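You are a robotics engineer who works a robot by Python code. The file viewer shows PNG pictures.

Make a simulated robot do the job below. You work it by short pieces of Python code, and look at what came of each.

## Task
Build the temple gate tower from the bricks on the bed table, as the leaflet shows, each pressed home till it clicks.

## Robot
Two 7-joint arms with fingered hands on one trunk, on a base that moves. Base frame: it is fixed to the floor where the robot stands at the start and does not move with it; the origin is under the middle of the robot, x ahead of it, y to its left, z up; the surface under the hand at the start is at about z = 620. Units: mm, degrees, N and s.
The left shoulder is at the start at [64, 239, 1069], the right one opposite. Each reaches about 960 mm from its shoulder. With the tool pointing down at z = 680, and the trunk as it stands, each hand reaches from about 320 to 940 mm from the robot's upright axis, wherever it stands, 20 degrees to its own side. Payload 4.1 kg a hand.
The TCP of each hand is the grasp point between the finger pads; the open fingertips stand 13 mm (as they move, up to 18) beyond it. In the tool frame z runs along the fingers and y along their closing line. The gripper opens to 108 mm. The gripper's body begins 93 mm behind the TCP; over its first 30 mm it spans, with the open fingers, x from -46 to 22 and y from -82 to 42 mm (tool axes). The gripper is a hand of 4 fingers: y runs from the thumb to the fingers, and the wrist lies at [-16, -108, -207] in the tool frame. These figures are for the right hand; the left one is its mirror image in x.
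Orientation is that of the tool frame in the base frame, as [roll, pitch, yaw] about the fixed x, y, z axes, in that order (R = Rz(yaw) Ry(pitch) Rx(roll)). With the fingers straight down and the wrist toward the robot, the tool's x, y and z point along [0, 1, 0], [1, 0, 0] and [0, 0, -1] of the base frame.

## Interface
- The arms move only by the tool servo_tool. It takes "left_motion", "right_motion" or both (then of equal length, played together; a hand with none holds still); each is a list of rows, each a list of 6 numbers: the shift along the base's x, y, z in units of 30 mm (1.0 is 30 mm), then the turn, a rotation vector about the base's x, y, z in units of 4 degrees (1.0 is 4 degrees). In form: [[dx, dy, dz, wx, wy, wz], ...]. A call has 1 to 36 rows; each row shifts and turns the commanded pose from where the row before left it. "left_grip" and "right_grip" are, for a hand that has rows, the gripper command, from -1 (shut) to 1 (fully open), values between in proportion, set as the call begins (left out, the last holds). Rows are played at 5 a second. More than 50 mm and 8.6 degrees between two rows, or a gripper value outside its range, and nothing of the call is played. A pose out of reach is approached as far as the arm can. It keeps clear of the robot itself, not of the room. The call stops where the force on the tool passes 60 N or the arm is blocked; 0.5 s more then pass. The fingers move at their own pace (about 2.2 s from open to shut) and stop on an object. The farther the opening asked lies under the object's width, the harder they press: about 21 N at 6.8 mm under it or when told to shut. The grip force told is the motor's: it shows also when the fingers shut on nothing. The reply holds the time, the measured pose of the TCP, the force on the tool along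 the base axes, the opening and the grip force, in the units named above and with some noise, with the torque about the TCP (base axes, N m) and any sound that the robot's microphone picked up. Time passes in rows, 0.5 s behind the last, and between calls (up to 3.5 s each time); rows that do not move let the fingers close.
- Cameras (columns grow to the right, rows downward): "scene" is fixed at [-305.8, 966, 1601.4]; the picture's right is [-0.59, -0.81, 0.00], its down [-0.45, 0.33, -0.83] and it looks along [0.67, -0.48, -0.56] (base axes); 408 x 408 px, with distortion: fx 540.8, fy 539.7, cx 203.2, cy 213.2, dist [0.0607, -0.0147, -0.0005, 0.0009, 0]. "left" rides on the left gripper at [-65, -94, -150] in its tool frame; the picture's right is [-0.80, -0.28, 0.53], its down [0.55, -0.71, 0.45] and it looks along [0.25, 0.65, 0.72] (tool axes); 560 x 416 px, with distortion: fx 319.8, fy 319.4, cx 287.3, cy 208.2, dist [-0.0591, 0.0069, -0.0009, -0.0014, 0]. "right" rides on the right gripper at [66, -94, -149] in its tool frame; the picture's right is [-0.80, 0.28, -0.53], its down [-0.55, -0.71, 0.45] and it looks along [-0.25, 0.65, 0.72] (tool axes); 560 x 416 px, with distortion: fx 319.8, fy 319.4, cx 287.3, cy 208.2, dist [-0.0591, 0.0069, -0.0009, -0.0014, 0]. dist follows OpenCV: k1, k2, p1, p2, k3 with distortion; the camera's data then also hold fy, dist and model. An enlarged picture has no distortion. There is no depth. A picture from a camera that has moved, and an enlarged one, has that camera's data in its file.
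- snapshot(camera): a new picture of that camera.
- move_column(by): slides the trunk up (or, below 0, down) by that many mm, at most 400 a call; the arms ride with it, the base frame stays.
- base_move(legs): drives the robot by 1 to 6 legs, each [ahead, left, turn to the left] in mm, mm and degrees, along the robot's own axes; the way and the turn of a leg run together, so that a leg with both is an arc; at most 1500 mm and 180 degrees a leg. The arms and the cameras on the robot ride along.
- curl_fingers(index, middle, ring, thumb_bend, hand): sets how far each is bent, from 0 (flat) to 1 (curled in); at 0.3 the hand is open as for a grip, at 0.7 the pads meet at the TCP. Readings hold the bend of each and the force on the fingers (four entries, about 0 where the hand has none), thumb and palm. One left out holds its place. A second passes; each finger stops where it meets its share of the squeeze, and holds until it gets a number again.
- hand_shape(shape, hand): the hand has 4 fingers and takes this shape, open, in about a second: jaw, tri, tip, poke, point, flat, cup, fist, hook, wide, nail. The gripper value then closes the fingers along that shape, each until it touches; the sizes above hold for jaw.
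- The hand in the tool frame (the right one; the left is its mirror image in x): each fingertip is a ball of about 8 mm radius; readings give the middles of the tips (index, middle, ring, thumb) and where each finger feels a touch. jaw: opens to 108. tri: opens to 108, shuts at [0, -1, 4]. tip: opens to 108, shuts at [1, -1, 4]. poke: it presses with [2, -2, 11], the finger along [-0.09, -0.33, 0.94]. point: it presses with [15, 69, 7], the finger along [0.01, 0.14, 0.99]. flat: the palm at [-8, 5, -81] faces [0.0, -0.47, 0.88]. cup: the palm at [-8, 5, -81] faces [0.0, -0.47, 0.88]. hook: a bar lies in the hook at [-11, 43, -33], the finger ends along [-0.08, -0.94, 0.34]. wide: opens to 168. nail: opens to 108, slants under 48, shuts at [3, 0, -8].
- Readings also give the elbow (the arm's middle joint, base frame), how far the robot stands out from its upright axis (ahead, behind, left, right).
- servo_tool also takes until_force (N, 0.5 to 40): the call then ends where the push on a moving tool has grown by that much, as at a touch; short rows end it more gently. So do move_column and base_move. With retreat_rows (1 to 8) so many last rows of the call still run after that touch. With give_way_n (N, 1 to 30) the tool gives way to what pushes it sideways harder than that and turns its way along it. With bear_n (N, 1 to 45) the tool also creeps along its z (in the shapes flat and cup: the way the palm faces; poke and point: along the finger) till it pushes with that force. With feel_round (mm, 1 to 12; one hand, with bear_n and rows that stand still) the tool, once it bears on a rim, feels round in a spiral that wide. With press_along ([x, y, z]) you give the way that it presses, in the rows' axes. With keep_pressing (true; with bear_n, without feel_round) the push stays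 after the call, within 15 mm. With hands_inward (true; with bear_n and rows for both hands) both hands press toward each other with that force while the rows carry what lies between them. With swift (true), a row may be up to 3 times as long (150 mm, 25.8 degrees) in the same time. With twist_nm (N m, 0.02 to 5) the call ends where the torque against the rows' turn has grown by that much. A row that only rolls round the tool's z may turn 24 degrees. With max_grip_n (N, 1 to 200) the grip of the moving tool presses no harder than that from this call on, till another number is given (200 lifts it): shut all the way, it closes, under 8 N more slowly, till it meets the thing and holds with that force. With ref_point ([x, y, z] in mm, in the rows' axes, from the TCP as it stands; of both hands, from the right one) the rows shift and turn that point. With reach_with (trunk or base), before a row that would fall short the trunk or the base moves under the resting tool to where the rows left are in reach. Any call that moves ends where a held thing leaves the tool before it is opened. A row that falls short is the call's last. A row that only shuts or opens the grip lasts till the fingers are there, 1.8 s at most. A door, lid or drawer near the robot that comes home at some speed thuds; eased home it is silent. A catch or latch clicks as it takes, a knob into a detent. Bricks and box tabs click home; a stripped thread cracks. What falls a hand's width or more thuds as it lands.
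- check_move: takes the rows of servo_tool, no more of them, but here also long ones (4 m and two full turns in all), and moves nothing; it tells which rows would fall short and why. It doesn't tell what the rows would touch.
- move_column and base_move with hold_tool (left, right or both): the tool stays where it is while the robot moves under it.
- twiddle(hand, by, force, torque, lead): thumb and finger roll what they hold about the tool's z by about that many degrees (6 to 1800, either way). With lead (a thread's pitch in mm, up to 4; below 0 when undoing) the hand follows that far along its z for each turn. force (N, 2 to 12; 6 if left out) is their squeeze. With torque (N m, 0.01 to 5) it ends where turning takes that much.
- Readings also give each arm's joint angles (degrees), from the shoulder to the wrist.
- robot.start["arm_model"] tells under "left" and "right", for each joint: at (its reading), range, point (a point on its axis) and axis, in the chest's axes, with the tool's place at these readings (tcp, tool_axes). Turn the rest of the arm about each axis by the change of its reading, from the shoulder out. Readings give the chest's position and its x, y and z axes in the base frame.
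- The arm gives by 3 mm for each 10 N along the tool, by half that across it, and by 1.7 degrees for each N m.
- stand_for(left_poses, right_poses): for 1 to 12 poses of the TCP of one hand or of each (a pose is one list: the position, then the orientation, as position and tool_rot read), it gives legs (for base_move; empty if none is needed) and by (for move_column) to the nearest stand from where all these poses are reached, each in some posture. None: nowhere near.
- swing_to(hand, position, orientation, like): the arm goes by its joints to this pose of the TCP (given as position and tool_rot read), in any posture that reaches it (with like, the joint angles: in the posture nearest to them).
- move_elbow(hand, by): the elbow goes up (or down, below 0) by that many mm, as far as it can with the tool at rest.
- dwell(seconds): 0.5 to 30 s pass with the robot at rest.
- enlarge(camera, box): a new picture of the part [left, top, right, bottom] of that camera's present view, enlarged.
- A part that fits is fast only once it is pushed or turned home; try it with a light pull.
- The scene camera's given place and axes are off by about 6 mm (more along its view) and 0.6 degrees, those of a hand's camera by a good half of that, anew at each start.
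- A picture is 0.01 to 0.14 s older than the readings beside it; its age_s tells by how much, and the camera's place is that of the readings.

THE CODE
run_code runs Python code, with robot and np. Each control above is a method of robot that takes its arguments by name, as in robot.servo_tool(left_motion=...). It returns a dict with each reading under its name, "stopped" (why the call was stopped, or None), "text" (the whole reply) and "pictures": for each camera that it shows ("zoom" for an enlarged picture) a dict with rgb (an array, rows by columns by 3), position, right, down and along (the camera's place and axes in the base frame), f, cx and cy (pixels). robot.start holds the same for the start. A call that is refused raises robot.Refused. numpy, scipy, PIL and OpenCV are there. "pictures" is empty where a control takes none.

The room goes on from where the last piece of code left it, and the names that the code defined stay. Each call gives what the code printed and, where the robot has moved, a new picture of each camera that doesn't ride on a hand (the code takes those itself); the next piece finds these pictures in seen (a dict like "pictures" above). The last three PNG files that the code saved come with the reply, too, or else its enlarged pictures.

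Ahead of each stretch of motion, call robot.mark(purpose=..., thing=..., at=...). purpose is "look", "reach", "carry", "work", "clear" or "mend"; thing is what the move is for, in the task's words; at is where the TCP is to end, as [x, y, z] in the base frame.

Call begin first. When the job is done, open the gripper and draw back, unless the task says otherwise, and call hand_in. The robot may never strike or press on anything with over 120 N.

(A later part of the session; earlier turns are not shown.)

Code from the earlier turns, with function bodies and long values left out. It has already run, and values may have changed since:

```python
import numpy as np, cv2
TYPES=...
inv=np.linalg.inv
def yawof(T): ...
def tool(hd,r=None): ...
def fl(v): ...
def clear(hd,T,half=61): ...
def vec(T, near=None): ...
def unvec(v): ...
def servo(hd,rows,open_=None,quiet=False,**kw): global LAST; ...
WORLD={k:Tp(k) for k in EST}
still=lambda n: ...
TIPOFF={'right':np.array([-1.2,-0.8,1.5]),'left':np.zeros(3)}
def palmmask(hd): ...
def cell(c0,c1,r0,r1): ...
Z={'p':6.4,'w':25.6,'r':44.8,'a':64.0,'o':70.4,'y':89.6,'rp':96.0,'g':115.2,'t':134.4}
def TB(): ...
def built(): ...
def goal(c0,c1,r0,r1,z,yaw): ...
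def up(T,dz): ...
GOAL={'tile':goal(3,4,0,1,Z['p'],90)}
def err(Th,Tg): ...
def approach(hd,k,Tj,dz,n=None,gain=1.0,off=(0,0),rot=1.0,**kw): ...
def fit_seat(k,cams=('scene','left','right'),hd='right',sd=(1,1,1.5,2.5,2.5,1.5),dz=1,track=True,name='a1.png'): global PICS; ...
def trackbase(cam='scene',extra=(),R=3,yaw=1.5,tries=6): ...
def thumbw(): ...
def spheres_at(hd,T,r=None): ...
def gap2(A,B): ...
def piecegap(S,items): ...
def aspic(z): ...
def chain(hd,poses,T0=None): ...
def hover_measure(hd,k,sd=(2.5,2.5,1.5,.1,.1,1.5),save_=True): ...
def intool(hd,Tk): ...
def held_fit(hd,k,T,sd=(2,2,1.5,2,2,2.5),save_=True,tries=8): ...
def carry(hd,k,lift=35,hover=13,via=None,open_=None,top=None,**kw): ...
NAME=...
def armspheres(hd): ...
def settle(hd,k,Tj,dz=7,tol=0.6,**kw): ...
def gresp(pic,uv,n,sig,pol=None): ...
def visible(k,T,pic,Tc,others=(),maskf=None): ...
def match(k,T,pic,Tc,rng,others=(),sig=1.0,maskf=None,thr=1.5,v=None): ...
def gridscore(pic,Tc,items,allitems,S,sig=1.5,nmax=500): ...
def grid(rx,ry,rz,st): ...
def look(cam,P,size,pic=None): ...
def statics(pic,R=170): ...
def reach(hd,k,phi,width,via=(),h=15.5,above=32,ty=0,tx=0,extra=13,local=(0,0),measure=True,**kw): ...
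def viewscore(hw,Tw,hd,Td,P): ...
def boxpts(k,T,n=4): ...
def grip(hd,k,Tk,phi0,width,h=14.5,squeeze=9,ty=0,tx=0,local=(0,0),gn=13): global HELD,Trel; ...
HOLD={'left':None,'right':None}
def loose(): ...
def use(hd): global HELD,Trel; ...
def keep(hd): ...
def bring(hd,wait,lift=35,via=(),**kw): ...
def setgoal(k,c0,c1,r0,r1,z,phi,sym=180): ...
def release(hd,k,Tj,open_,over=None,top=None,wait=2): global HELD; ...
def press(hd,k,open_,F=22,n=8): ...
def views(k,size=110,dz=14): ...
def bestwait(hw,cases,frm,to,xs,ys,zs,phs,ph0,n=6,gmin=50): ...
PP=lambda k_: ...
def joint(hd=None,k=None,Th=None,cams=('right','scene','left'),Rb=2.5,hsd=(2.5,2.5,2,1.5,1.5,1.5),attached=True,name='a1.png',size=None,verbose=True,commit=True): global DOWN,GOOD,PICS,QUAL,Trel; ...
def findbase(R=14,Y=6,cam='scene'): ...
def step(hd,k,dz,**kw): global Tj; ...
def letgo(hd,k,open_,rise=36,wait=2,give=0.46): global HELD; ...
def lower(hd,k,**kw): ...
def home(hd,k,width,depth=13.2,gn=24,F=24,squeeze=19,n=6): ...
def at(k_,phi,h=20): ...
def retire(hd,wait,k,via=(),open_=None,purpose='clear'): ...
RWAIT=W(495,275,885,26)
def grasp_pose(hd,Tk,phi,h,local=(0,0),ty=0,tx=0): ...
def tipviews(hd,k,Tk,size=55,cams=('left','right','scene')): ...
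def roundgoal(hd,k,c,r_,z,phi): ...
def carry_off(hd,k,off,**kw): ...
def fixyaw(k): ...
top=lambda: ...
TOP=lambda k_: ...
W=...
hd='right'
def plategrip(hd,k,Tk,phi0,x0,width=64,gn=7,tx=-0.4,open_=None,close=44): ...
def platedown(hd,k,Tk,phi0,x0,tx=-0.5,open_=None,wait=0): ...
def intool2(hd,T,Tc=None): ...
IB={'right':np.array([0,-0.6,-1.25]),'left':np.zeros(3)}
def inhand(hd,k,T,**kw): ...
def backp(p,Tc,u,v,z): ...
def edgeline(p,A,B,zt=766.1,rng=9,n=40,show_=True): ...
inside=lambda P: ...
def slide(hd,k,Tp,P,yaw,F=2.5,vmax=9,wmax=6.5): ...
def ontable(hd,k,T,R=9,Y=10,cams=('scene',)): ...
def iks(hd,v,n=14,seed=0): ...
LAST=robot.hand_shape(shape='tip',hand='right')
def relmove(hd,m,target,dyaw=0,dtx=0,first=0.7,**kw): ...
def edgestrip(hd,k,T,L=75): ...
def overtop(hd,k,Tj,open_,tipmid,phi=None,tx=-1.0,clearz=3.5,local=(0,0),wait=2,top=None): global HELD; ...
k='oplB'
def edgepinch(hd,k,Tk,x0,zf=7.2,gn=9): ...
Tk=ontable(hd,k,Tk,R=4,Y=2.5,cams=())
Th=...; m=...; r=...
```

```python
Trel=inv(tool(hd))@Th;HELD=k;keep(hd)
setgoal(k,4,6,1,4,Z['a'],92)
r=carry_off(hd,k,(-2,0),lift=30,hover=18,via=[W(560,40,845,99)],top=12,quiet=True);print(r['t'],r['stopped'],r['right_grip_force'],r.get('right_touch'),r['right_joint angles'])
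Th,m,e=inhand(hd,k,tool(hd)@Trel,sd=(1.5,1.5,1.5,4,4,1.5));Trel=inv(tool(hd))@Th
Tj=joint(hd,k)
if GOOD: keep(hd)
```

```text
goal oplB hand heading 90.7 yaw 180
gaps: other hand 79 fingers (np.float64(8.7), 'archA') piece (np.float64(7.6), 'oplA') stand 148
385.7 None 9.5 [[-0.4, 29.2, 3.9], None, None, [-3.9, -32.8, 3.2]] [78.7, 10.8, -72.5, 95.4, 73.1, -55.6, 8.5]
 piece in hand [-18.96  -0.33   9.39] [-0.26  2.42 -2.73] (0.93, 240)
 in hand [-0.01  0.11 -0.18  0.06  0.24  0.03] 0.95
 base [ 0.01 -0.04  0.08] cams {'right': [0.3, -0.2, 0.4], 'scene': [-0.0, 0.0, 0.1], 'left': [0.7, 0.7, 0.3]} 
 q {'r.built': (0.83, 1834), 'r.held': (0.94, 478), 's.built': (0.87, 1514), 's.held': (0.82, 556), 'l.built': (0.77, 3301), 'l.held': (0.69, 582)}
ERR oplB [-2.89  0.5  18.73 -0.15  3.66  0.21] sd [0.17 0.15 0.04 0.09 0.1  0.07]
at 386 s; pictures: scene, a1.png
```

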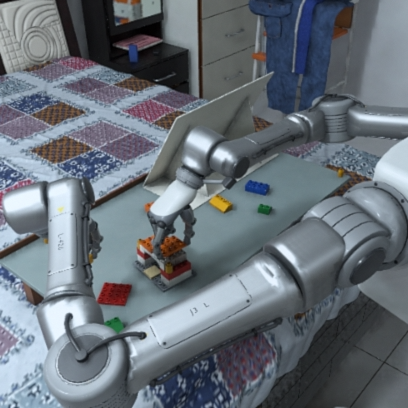

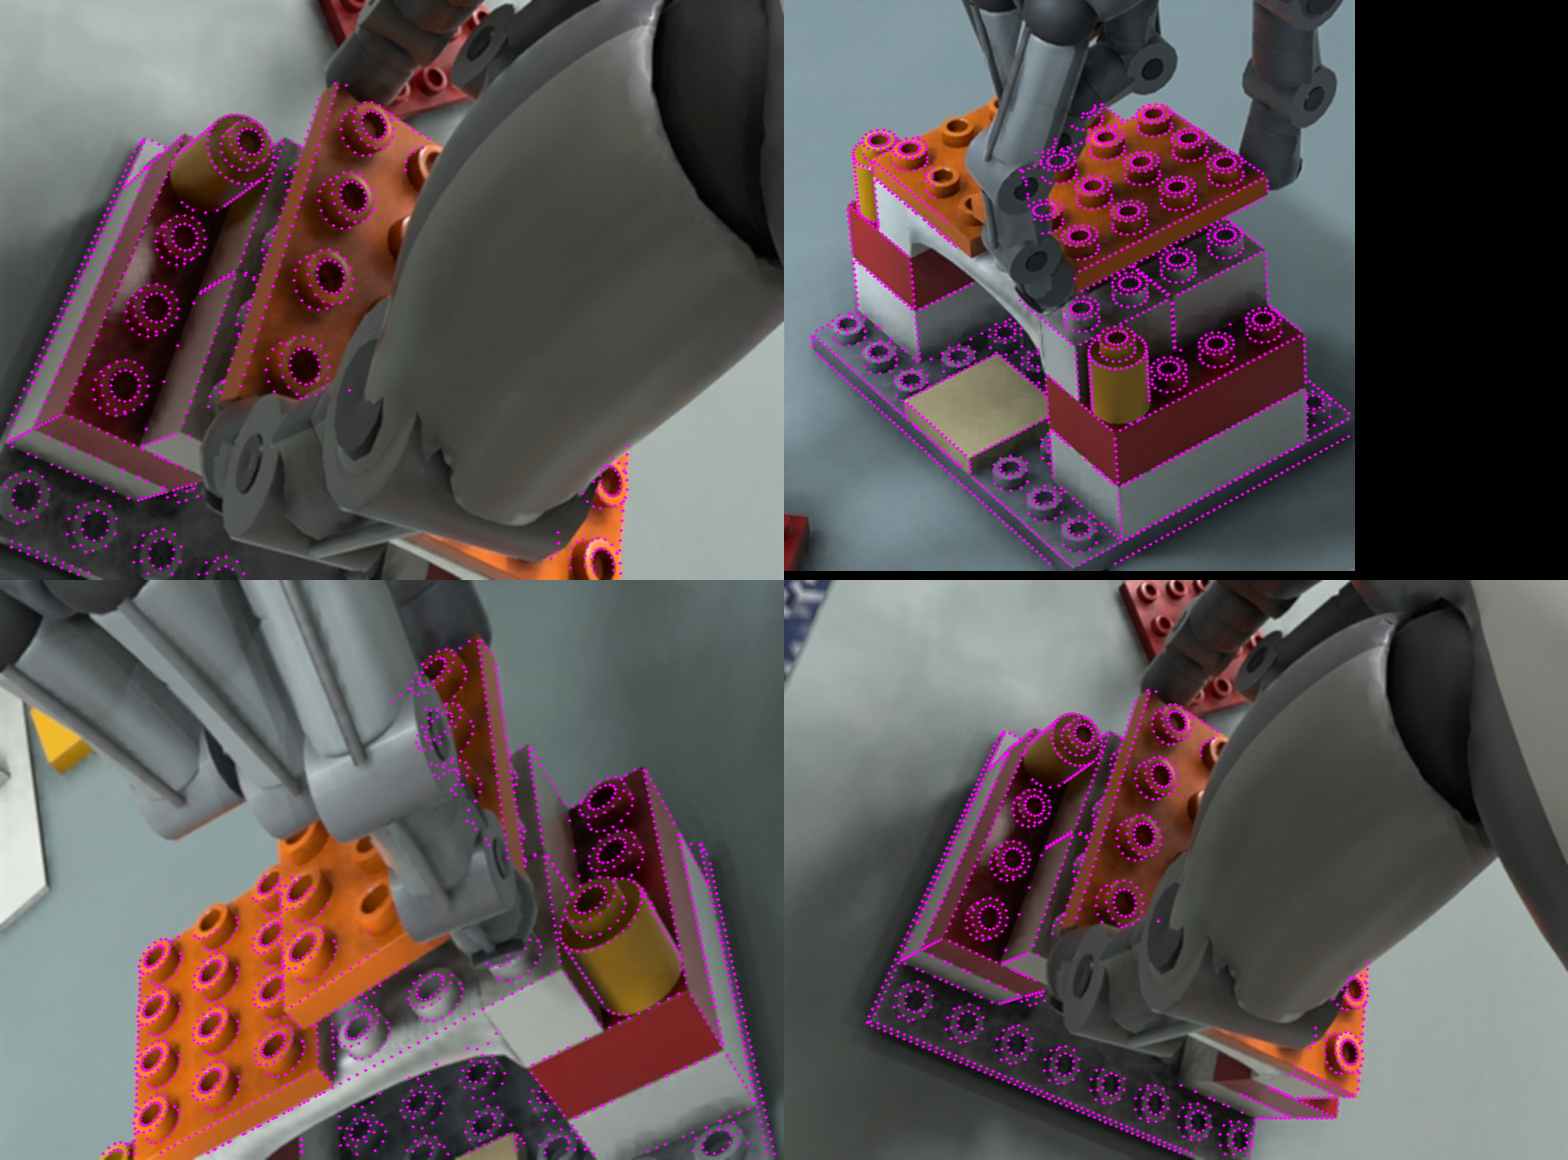

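```python
e=step(hd,k,7.6,vmax=4,off=(-0.4,0),name=None)
ok=lower(hd,k);print(LAST['right_touch'],LAST['right_finger forces'])
```

```text
pos [507.5, 473.9, 844.5] F [0.3, 0.0, -0.6] grip 8.4 None 
 in hand [ 0.76 -0.6  -0.66  0.32  0.44  0.2 ] 0.92
 base [-0.   -0.02 -0.02] cams {'right': [0.6, -0.3, 0.1], 'scene': [-0.1, 0.0, 0.0], 'left': [0.6, 0.8, 0.2]} 
 q {'r.built': (0.82, 1821), 'r.held': (0.92, 472), 's.built': (0.85, 1342), 's.held': (0.8, 554), 'l.built': (0.77, 2897), 'l.held': (0.63, 550)}
ERR oplB [ 0.77 -0.19  7.79 -0.1  -0.07 -0.16] sd [0.17 0.15 0.04 0.09 0.11 0.08]
pos [507.3, 474.5, 838.4] F [-0.2, -0.3, 1.6] grip 9.4 None 
 in hand [-2.03 -0.53  1.07  0.28 -1.8   0.26] 0.9
 base [-0.4  -0.17 -0.07] cams {'right': [1.3, -0.1, 1.1], 'scene': [-0.0, 0.0, 0.0], 'left': [0.6, 0.8, 0.3]} 
 q {'r.built': (0.84, 1945), 'r.held': (0.9, 484), 's.built': (0.85, 1257), 's.held': (0.79, 551), 'l.built': (0.79, 2950), 'l.held': (0.62, 494)}
ERR oplB [-0.04  0.25  3.86 -0.07 -2.46  0.17] sd [0.17 0.15 0.04 0.1  0.13 0.08]
in the lead-in: True
[[-0.3, 29.8, 3.7], None, None, [-4.0, -32.8, 2.7]] [8.7, 0.0, 0.0, 0.0, 8.3, 0.1]
at 389 s; pictures: scene, a1.png
```

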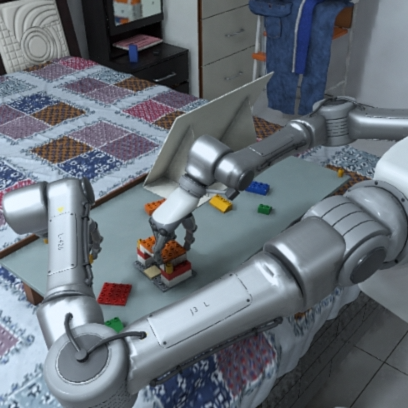

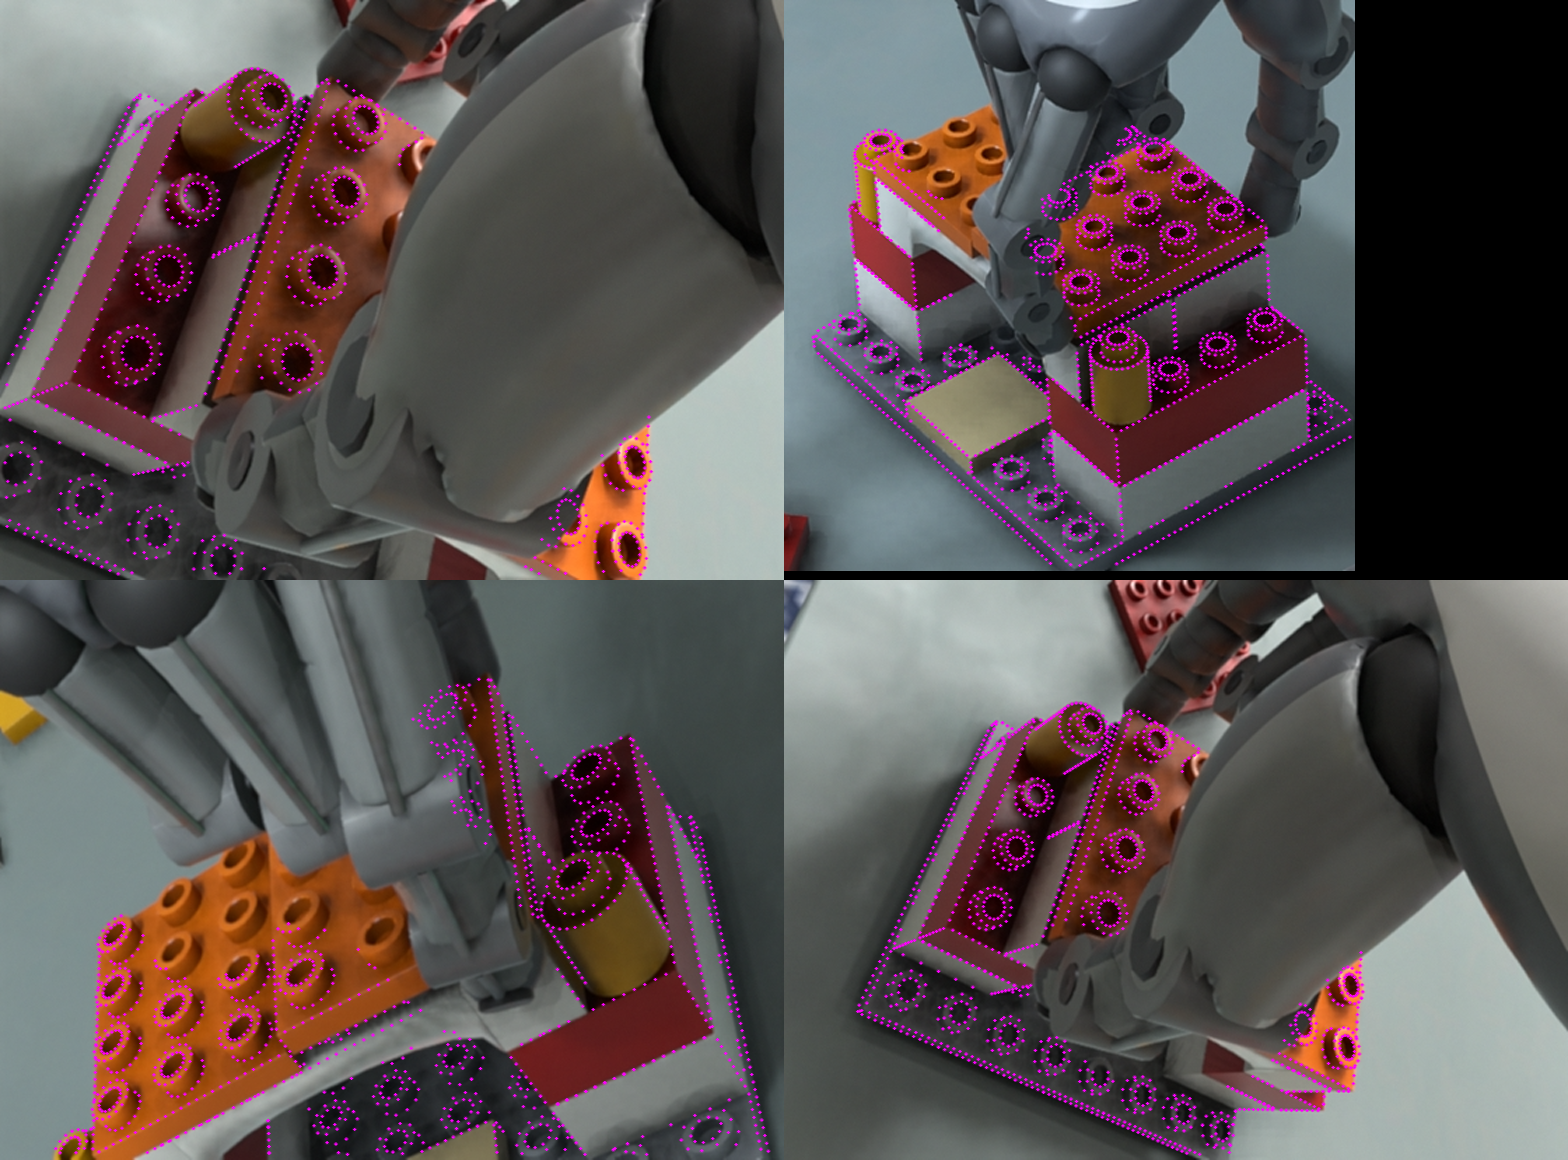

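```python
Tk,m=overtop(hd,k,Tj,74,[-0.2,-0.3,3.7],phi=yawof(TB())+90,clearz=8,tx=-1.2,local=(0,0))
LAST=robot.hand_shape(shape='tri',hand='right');print(LAST['right_fingertips'],LAST['right_ft_force'])
```

```text
over [527.3, 472.9, 861.3] [-0.7, -0.7, 0.1] None
 base [ 0.09 -0.04  0.07] cams {'right': [0.9, 0.9, 0.7], 'scene': [-0.0, 0.0, 0.2], 'left': [0.8, 0.8, 0.2]} 
 q {'r.built': (0.86, 1484), 'r.held': (0.88, 1248), 's.built': (0.84, 1493), 's.held': (0.94, 627), 'l.built': (0.77, 2788), 'l.held': (0.79, 988)}
ERR oplB [ 0.03  0.14  3.87 -0.22 -2.68  0.  ] sd [0.17 0.15 0.03 0.08 0.12 0.06]
 piece in hand [-0.22 -0.21 29.63] [ 1.47 -2.7  -0.25] (0.89, 623)
[[8.8, 61.5, 4.1], [-9.9, 56.1, 5.1], [-26.9, -7.4, -59.3], [-6.9, -61.3, 2.0]] [0.1, -0.3, 0.2]
at 393 s; pictures: scene, a1.png
```

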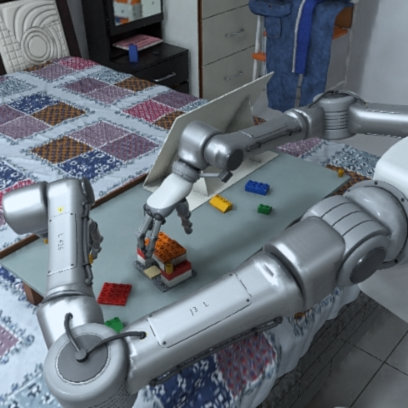

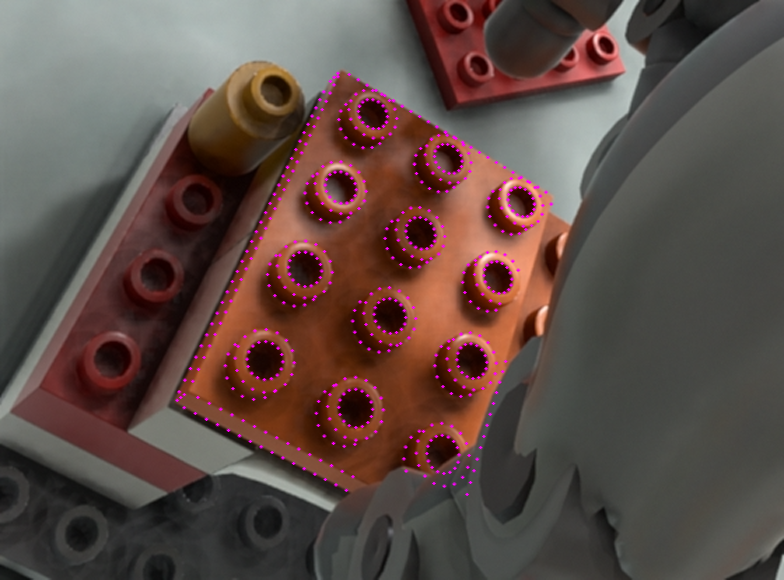

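```python
r=servo(hd,still(12),open_=34,max_grip_n=20,bear_n=36,press_along=[0,0,-1])
Tk=joint(hd,k,Th=up(TB()@GOAL[k],0.5),attached=False)
```

```text
t 397.6 stopped: None | pos [526.6, 473.2, 853.2] rot [178.7, 0.2, -177.2] F [1.1, -4.7, 38.5] M [-0.56, 0.0, 0.01] gap 29.4 grip 0.2
   tips [[8.9, 23.4, 5.3], [-9.0, 25.6, 4.9], [-26.9, -7.4, -59.3], [-2.2, -24.3, 4.0]] ff [5.5, 5.2, 0.1, 0.0, 28.0, 0.1] q [78.4, 10.5, -72.2, 90.9, 76.5, -53.5, 0.8] elbow [473.4, 25.9, 1056.5]
   >> left_mean force: [-0.04, 0.0, -0.02]
   >> left_touch: [[-9.9, 32.1, 5.1], [9.0, 32.1, 4.8], -, [3.9, -32.3, 3.9]]
   >> right_mean force: [1.02, -1.94, 26.19]
   >> right_touch: [[12.9, 24.8, 13.0], [-12.8, 23.0, 12.5], -, [1.9, -28.6, 13.8]]
   >> right joints allow a turn about the tool's z of: [150.0, -70.0]
 base [-0.07  0.07 -0.06] cams {'right': [0.7, -0.1, 0.1], 'scene': [-0.0, 0.0, 0.1], 'left': [1.6, 0.9, 0.3]} 
 q {'r.built': (0.87, 1854), 'r.held': (0.92, 804), 's.built': (0.8, 1487), 's.held': (0.86, 483), 'l.built': (0.75, 2730), 'l.held': (0.81, 674)}
ERR oplB [-0.08  0.24  0.83  1.88 -0.25  0.15] sd [0.19 0.16 0.04 0.08 0.12 0.06]
at 398 s; pictures: scene, a1.png
```

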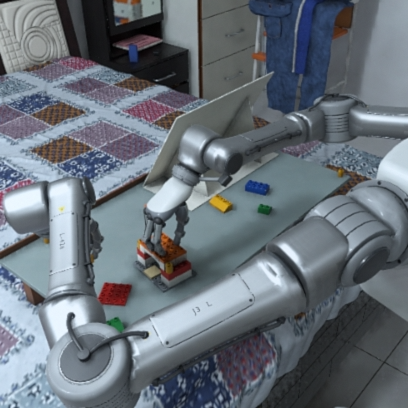

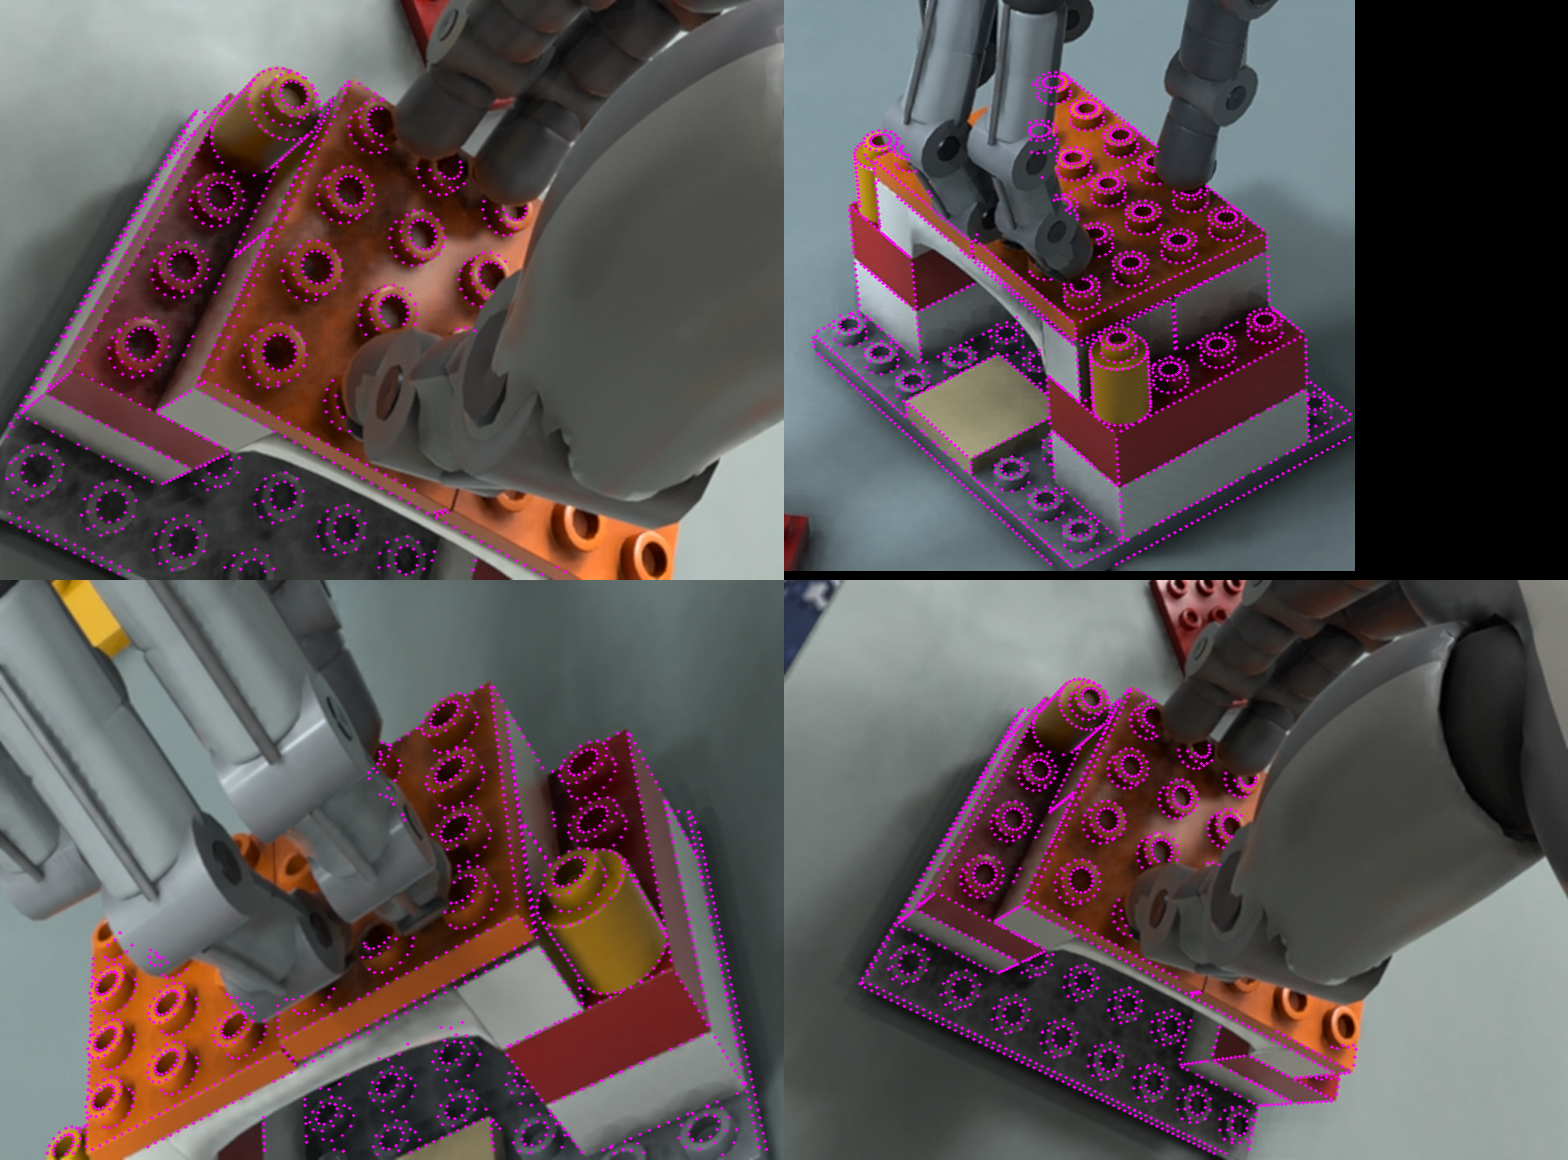

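```python
import inspect
hd='right';k='oplB'
robot.mark(purpose='work',thing=NAME[k],at=fl(tool(hd)[:3,3]-[0,0,1]))
ax=TB()[:3,0]
rows=[fl(np.r_[0,0,0,-ax*0.6/4])]*5+still(4)
r=servo(hd,rows,bear_n=38,press_along=[0,0,-1],ref_point=[0,0,-13],quiet=True)
print([l for l in r['text'].split('\n') if l.startswith('right') or 'heard' in l or 'stopped' in l][:14])
Tk=joint(hd,k,Th=up(TB()@GOAL[k],0.5),attached=False)
```

```text
['right_position: [525.7, 478.4, 850.1]', 'right_tool_rot: [179.6, -0.1, -176.9]', 'right_ft_force: [1.3, 2.8, 38.1]', 'right_mean force: [0.98, 3.59, 35.6]', 'right_moment: [0.77, 0.35, -0.11]', 'right_finger_gap: 31.0', 'right_grip_force: 0.0', 'right_shape: tri', 'right_bend: [0.61, 0.6, 0.95, 0.59]', 'right_finger forces: [30.1, 6.4, 0.0, 0.1, 3.8, 0.0]', 'right_fingertips: [[9.6, 21.1, 2.9], [-8.9, 22.3, 3.1], [-26.9, -7.4, -59.3], [-0.7, -20.3, 3.4]]', 'right_touch: [[12.8, 21.5, 11.7], [-14.3, 19.9, 12.4], -, [0.4, -23.9, 12.1]]', 'right_joint angles: [78.9, 9.5, -72.4, 89.6, 77.1, -54.1, 0.4]', 'right_elbow: [470.2, 33.9, 1055.1]']
 base [-0.12  0.08  0.03] cams {'right': [1.3, 0.6, 1.1], 'scene': [-0.0, 0.0, 0.2], 'left': [1.3, 1.2, 0.5]} 
 q {'r.built': (0.88, 2125), 'r.held': (0.85, 830), 's.built': (0.85, 1520), 's.held': (0.86, 454), 'l.built': (0.75, 2705), 'l.held': (0.86, 590)}
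ERR oplB [ 0.03  0.17 -0.1  -0.07 -0.17 -0.06] sd [0.18 0.16 0.04 0.08 0.12 0.06]
at 400 s; pictures: scene, a1.png
```

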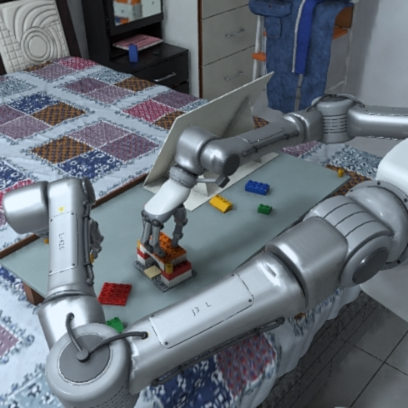

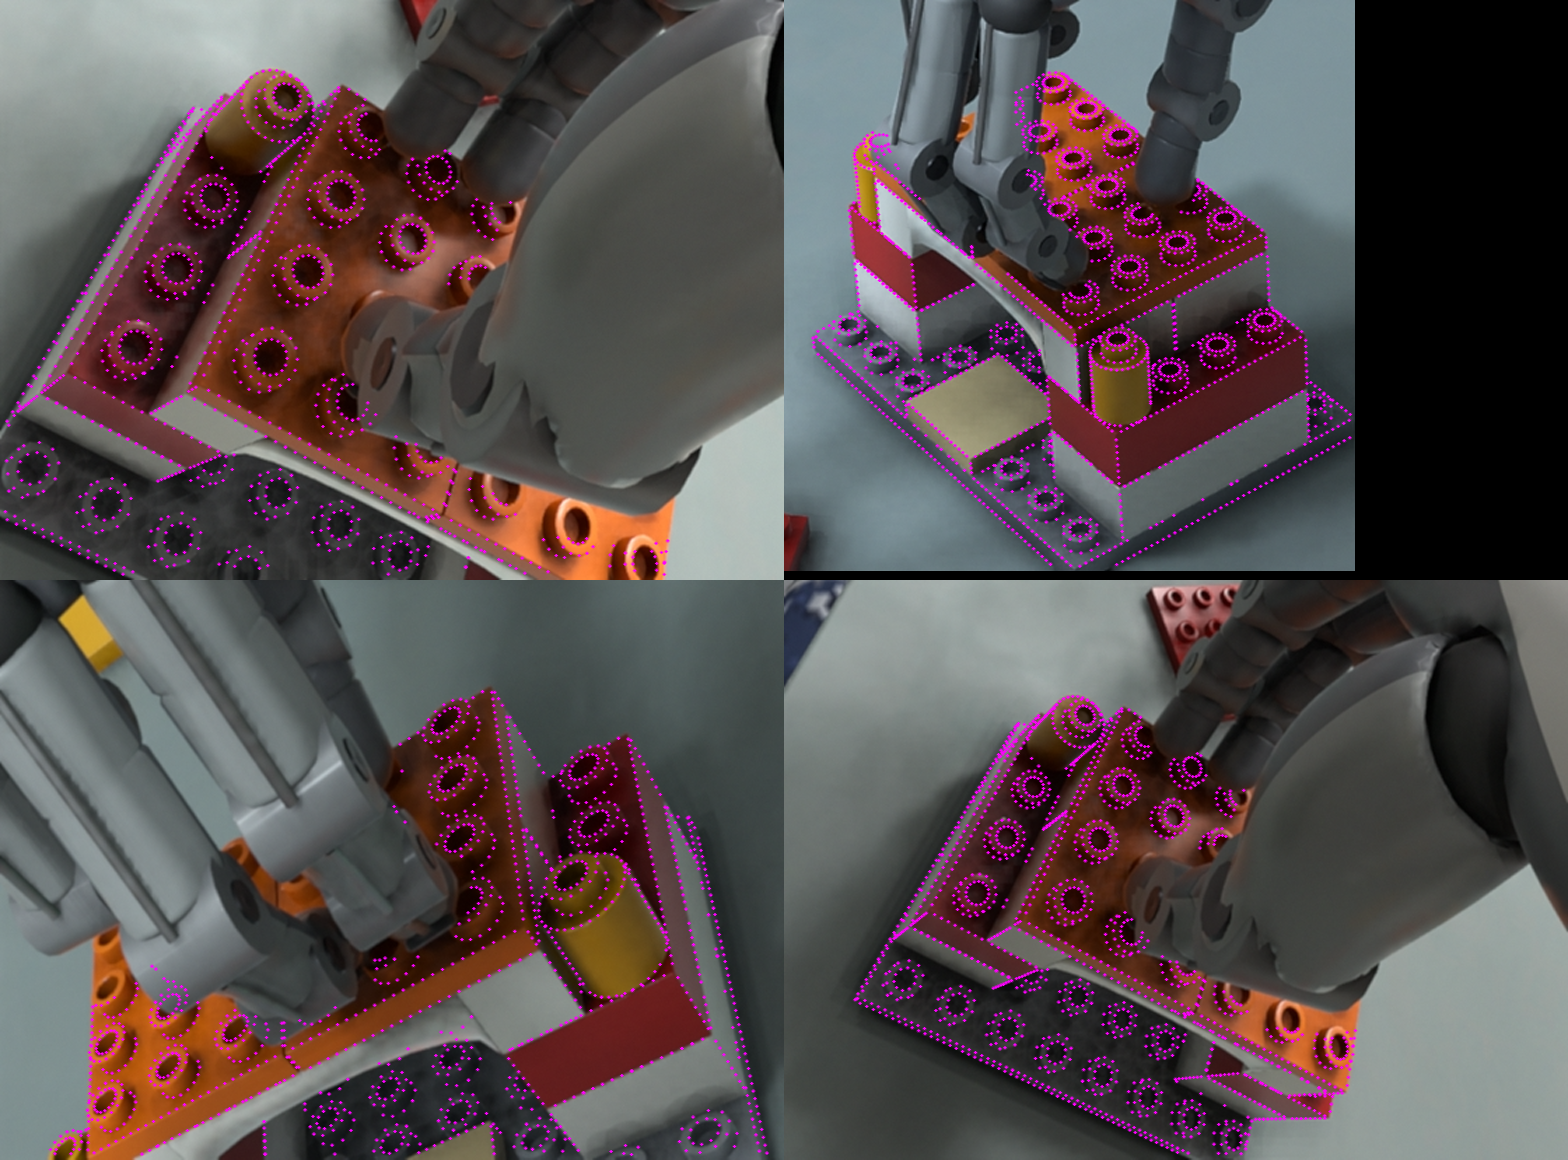

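```python
letgo('right','oplB',None,rise=36,wait=1)
joint()
print(WORLD['base'][:3,3].round(1), round(yawof(TB()),2))
for n in ['yelR','blue','rplate','greenL','greenR','orange','goldC','goldD']: print(n,WORLD[n][:3,3].round(1),round(yawof(WORLD[n]),1),TYPES[n])
print(HOLD['left'][1].round(2))
```

```text
off [525.7, 473.4, 885.3] rose 35.2 [0.7, -0.2, 0.0] None []
 base [ 0.19 -0.12  0.04] cams {'right': [0.5, 0.8, 0.4], 'scene': [-0.0, 0.0, 0.2], 'left': [-0.6, 1.2, -0.2]} 
 q {'r.built': (0.85, 1843), 's.built': (0.88, 2239), 'l.built': (0.78, 2476)}
[550.8 474.9 766.1] 3.12
yelR [681.8 205.7 766.1] 92.2 ('slope', 2, 4)
blue [684.3  72.  766.1] 117.8 ('brick', 2, 4)
rplate [544.  610.8 766.1] 46.4 ('plate', 4, 4)
greenL [449.2 661.5 766.1] 175.9 ('slope', 2, 2)
greenR [592.5 122.6 766.1] -60.3 ('slope', 2, 2)
orange [772.1 353.8 766.1] 171.7 ('brick', 2, 4)
goldC [819.1 652.9 766.1] 0.0 ('round', 1, 1)
goldD [ 596.2 -178.3  766.1] 0.0 ('round', 1, 1)
[[ 0.99  0.    0.16  3.35]
 [ 0.   -1.   -0.01 -0.66]
 [ 0.16  0.01 -0.99 15.08]
 [ 0.    0.    0.    1.  ]]
at 402 s; pictures: scene, a1.png
```

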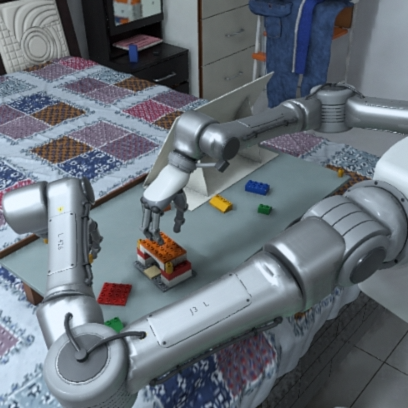

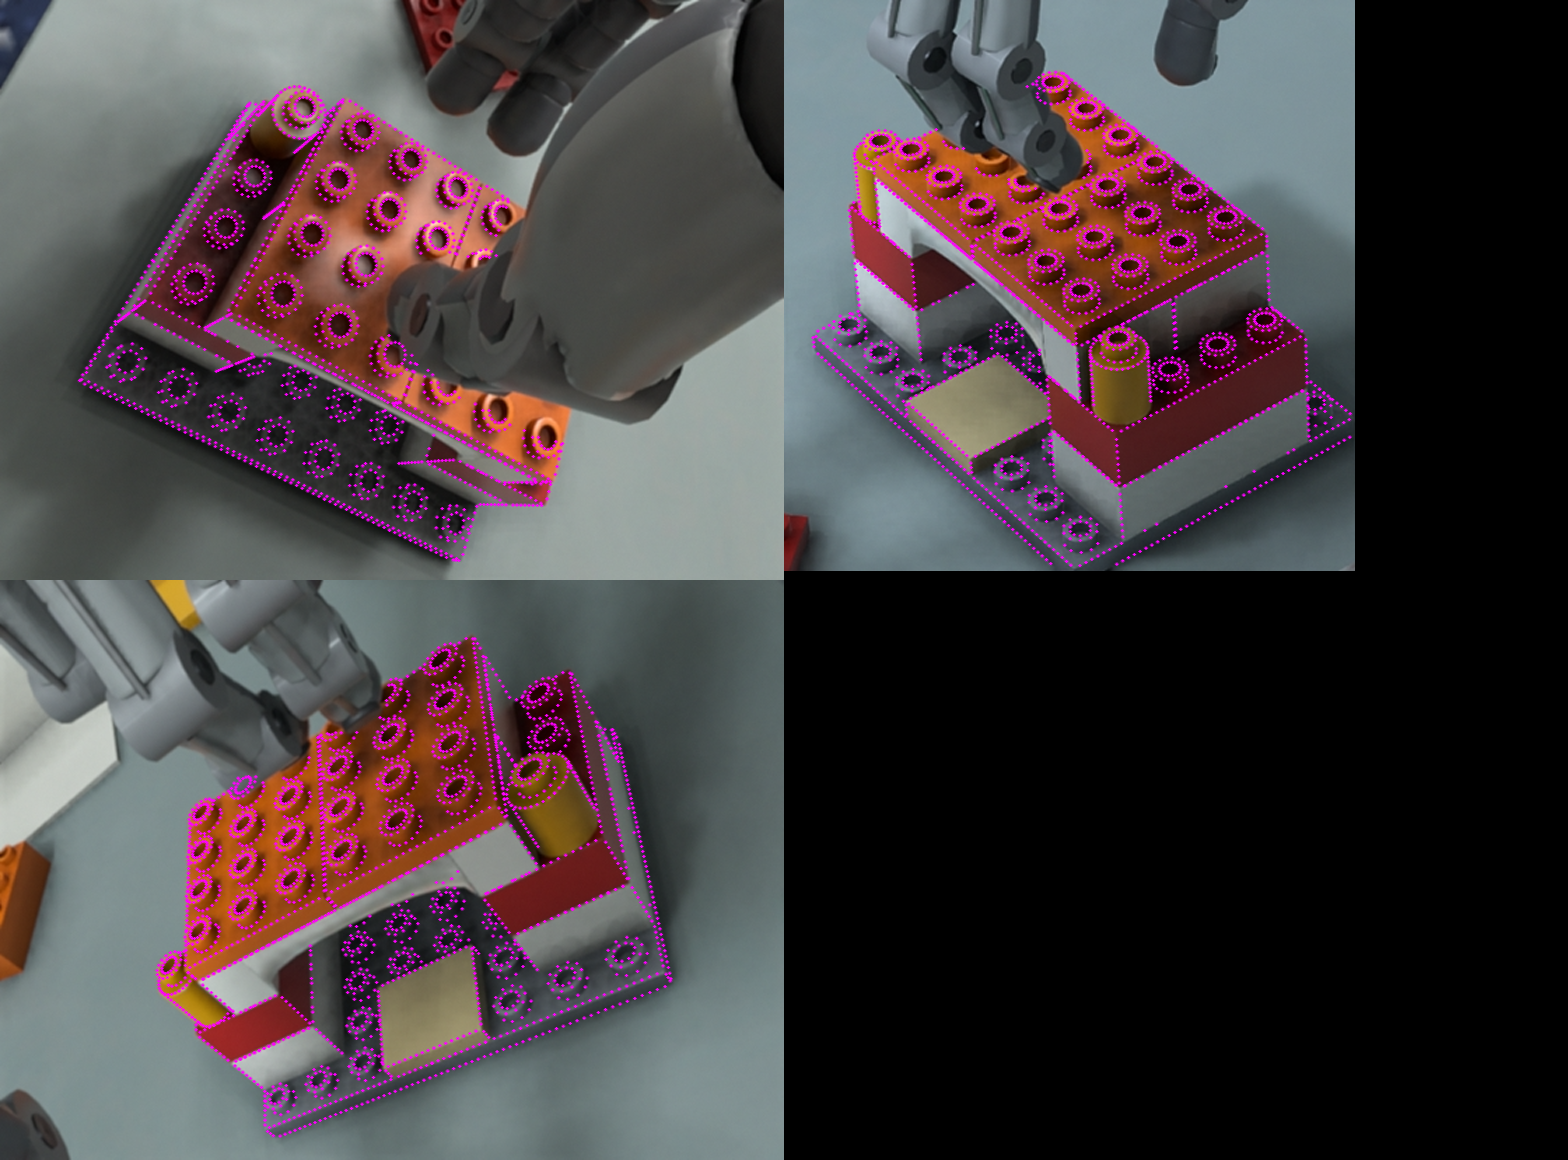

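```python
hd='right';k='blue'
via=[W(560,300,885,55),W(660,110,850,30)]
g=grasp_pose(hd,WORLD[k],27.8,15.0)
print(chain(hd,via+[g]), clear(hd,unvec(g),47))
Tk=reach(hd,k,27.8,64,via=via,h=15,quiet=True)
print(LAST['right_position'],LAST['right_tool_rot'],LAST['right_joint angles'],LAST['right_elbow'])
```

```text
every row is in reach 92.19667815133927
gaps: other hand 76 fingers (np.float64(12.3), 'blue') rows 14
  blue seen [ 0.38 -0.59 -0.3  -0.05 -0.   -0.11] (np.float64(4.09), 0.94, 479)
 in tool [-0.7  -0.59 50.15]
[684.8, 71.0, 813.7] [-179.8, 0.1, 118.1] [56.8, 52.1, -66.0, 109.6, 45.9, -58.2, 47.3] [380.8, -264.0, 1029.2]
at 405 s; pictures: scene, a1.png
```

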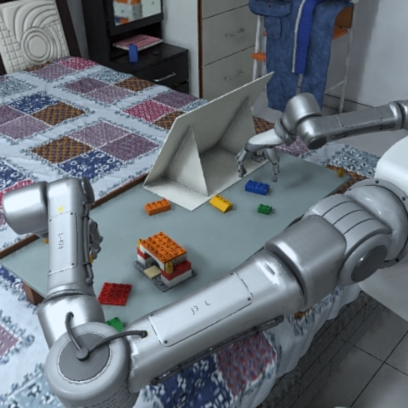

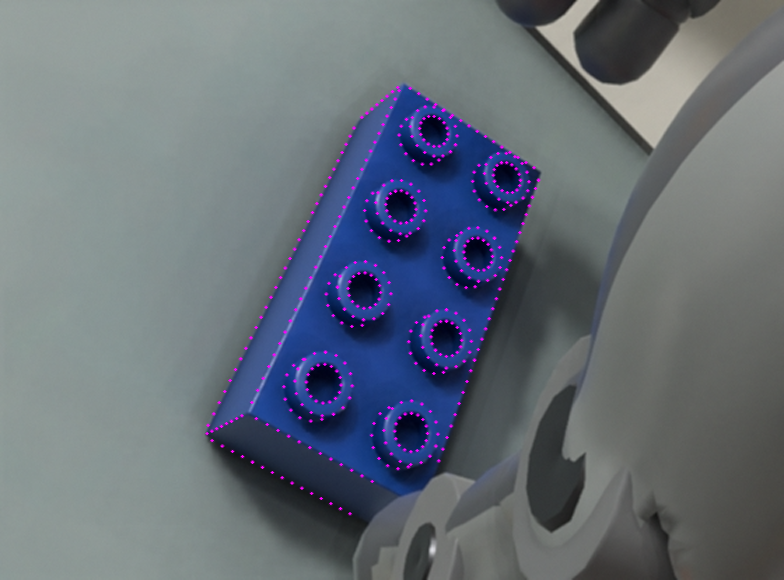

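```python
Th=grip(hd,k,Tk,27.8,64,h=15.0)
print(LAST['right_touch'],LAST['right_finger_gap'],LAST['right_grip_force'])
use('left');print(HELD)
GOAL['yelL']=goal(1,2,1,4,Z['o'],0)
Td=TB()@GOAL['yelL']@inv(Trel);print(vec(Td).round(1))
P=boxpts('yelL',up(TB()@GOAL['yelL'],4))
bestwait('right',[('left',up(Td,4),P)],np.array([684,72,790.]),np.array([551,475,860.]),range(480,600,20),range(240,340,20),(885,905,925),(15,26,40,55),45)
print(viewscore('right',unvec(RWAIT),'left',up(Td,4),P))
```

```text
down [683.0, 71.9, 784.0] want [684.   70.9 782.2]
t 408.6 stopped: None | pos [683.1, 72.0, 784.3] rot [179.8, -0.1, 117.6] F [-0.7, -0.2, -0.5] M [0.01, -0.04, -0.01] gap 57.9 grip 10.6
   tips [[9.5, 36.9, 5.0], [-9.4, 36.5, 3.9], [-27.6, -6.5, -69.6], [-4.5, -38.2, 3.0]] ff [5.5, 5.6, 0.0, 0.0, 10.9, 0.1] q [53.8, 50.4, -66.7, 107.6, 41.9, -56.3, 48.0] elbow [378.2, -262.7, 1008.3]
   >> left_mean force: [0.08, 0.19, -0.11]
   >> left_touch: [[-9.5, 31.5, 4.0], [8.9, 31.7, 3.8], -, [3.1, -31.9, 2.5]]
   >> right_mean force: [0.0, 0.15, -0.03]
   >> right_touch: [[9.3, 32.2, 4.0], [-8.5, 32.5, 4.2], -, [-4.5, -32.5, 2.9]]
   >> right joints allow a turn about the tool's z of: [130.0, -200.0]
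 held blue [-0.47 -1.48 -0.06 -0.54 -0.17 -0.09] (np.float64(3.99), 0.93, 389) in tool [-3.58 -0.89 20.81]
[[9.3, 32.2, 4.0], [-8.5, 32.5, 4.2], None, [-4.5, -32.5, 2.9]] 57.9 10.6
yelL
[577.  475.6 850.9 -86.7   9.5   0.3]
   (0.27, [0.88], 302, 64, 507, 480, 320, 885, 15)
   (0.27, [0.84], 276, 56, 472, 520, 320, 885, 15)
   (0.25, [0.84], 289, 58, 488, 500, 320, 885, 15)
   (0.25, [0.81], 299, 68, 476, 520, 300, 885, 26)
   (0.25, [0.81], 264, 57, 459, 540, 320, 885, 15)
   (0.24, [0.84], 315, 57, 507, 480, 320, 885, 26)
(np.float64(0.41), 328)
at 409 s; pictures: scene, a1.png
```

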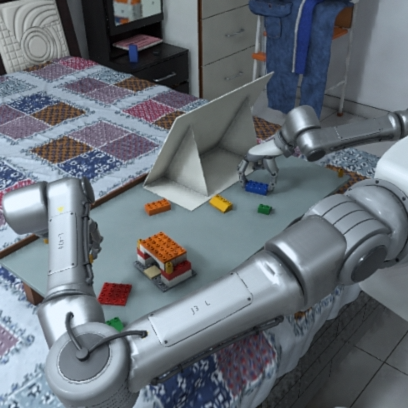

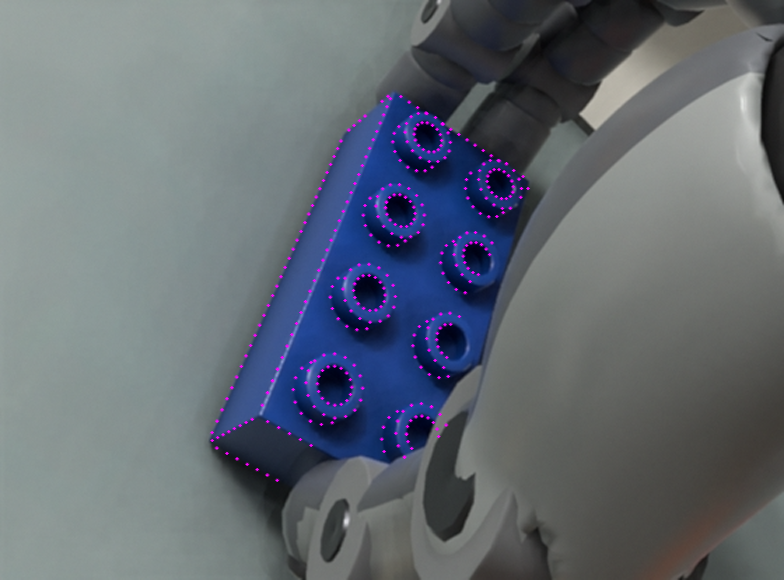

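```python
use('right')
print(IB, TIPOFF)
Tn,m,e=inhand('right','blue',Th)
```

```text
{'right': array([ 0.  , -0.6 , -1.25]), 'left': array([0., 0., 0.])} {'right': array([-1.2, -0.8,  2.3]), 'left': array([0., 0., 1.])}
 piece in hand [-0.08 -0.43 18.13] [ 0.32 -0.72 -0.16] (0.92, 389)
at 409 s; pictures: a1.png
```

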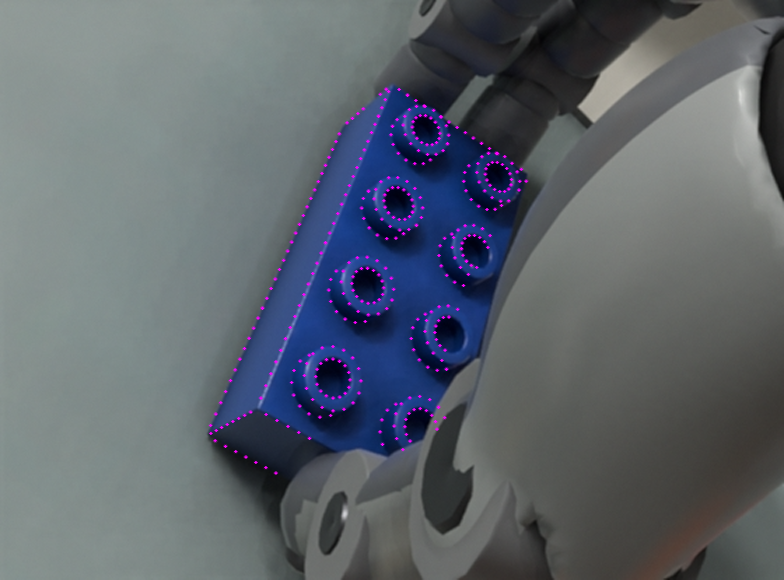

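```python
RWAIT=W(520,300,885,26)
bring('right',RWAIT,lift=40,quiet=True);print(LAST['right_position'],LAST['stopped'],LAST['right_grip_force'])
hd='left';k='yelL';use(hd);print(HELD)
Th=held_fit(hd,k,tool(hd)@Trel);Trel=inv(tool(hd))@Th;keep(hd)
print(vec(TB()@GOAL[k]@inv(Trel)).round(1))
```

```text
gaps: other hand 265 fingers (np.float64(39.1), 'greenR') piece (np.float64(28.9), 'greenR')
[521.7, 300.3, 883.1] None 10.5
yelL
 held yelL [ 0.31 -1.6   0.07  0.78 -0.22 -0.12] (np.float64(4.02), 0.7, 320) in tool [ 2.89  0.89 15.94]
[577.5 477.3 850.8 -86.6   8.9  -0.3]
at 412 s; pictures: scene, a1.png
```

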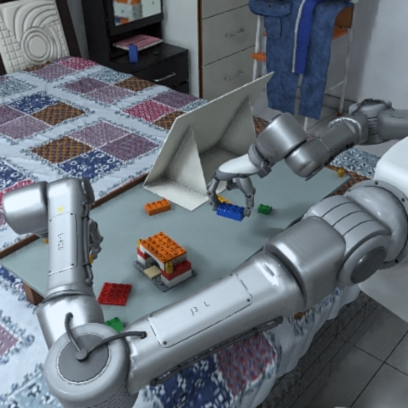

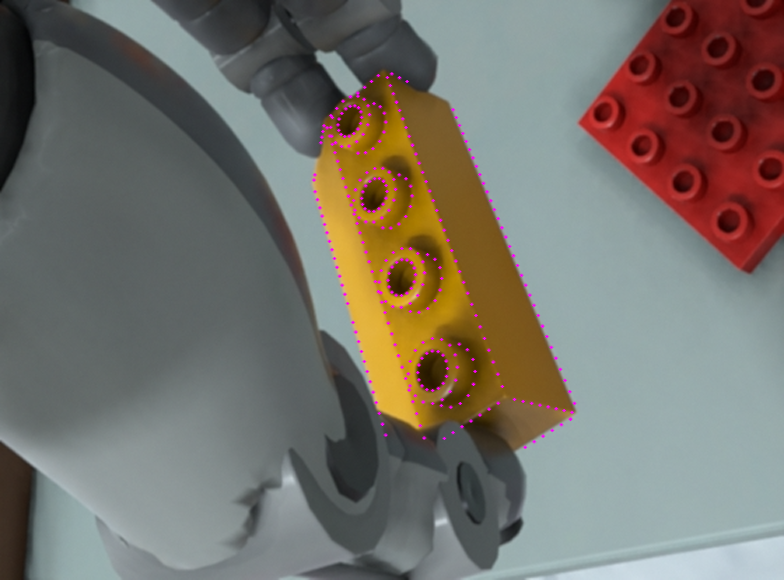

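```python
carry(hd,k,lift=2,hover=13,top=16,quiet=True);print(LAST['left_position'],LAST['stopped'])
Tj=joint(hd,k)
if GOOD: keep(hd)
```

```text
gaps: other hand 68 fingers (np.float64(9.9), 'oplA') piece (np.float64(8.7), 'oplA') stand 212
[576.8, 475.3, 864.5] None
 in hand [ 0.93  1.89 -1.08  0.24  1.    0.16] 0.82
 base [-0.24  0.12 -0.14] cams {'right': [-0.3, 0.1, 1.0], 'scene': [-0.0, 0.0, 0.1], 'left': [0.0, -0.2, -0.2]} 
 q {'r.built': (0.89, 3033), 'r.held': (0.82, 598), 's.built': (0.85, 1588), 's.held': (0.77, 305), 'l.built': (0.78, 2878), 'l.held': (0.8, 642)}
ERR yelL [ 0.3   0.07 12.57  0.08  0.52  0.22] sd [0.19 0.16 0.04 0.1  0.09 0.1 ]
at 414 s; pictures: scene, a1.png
```

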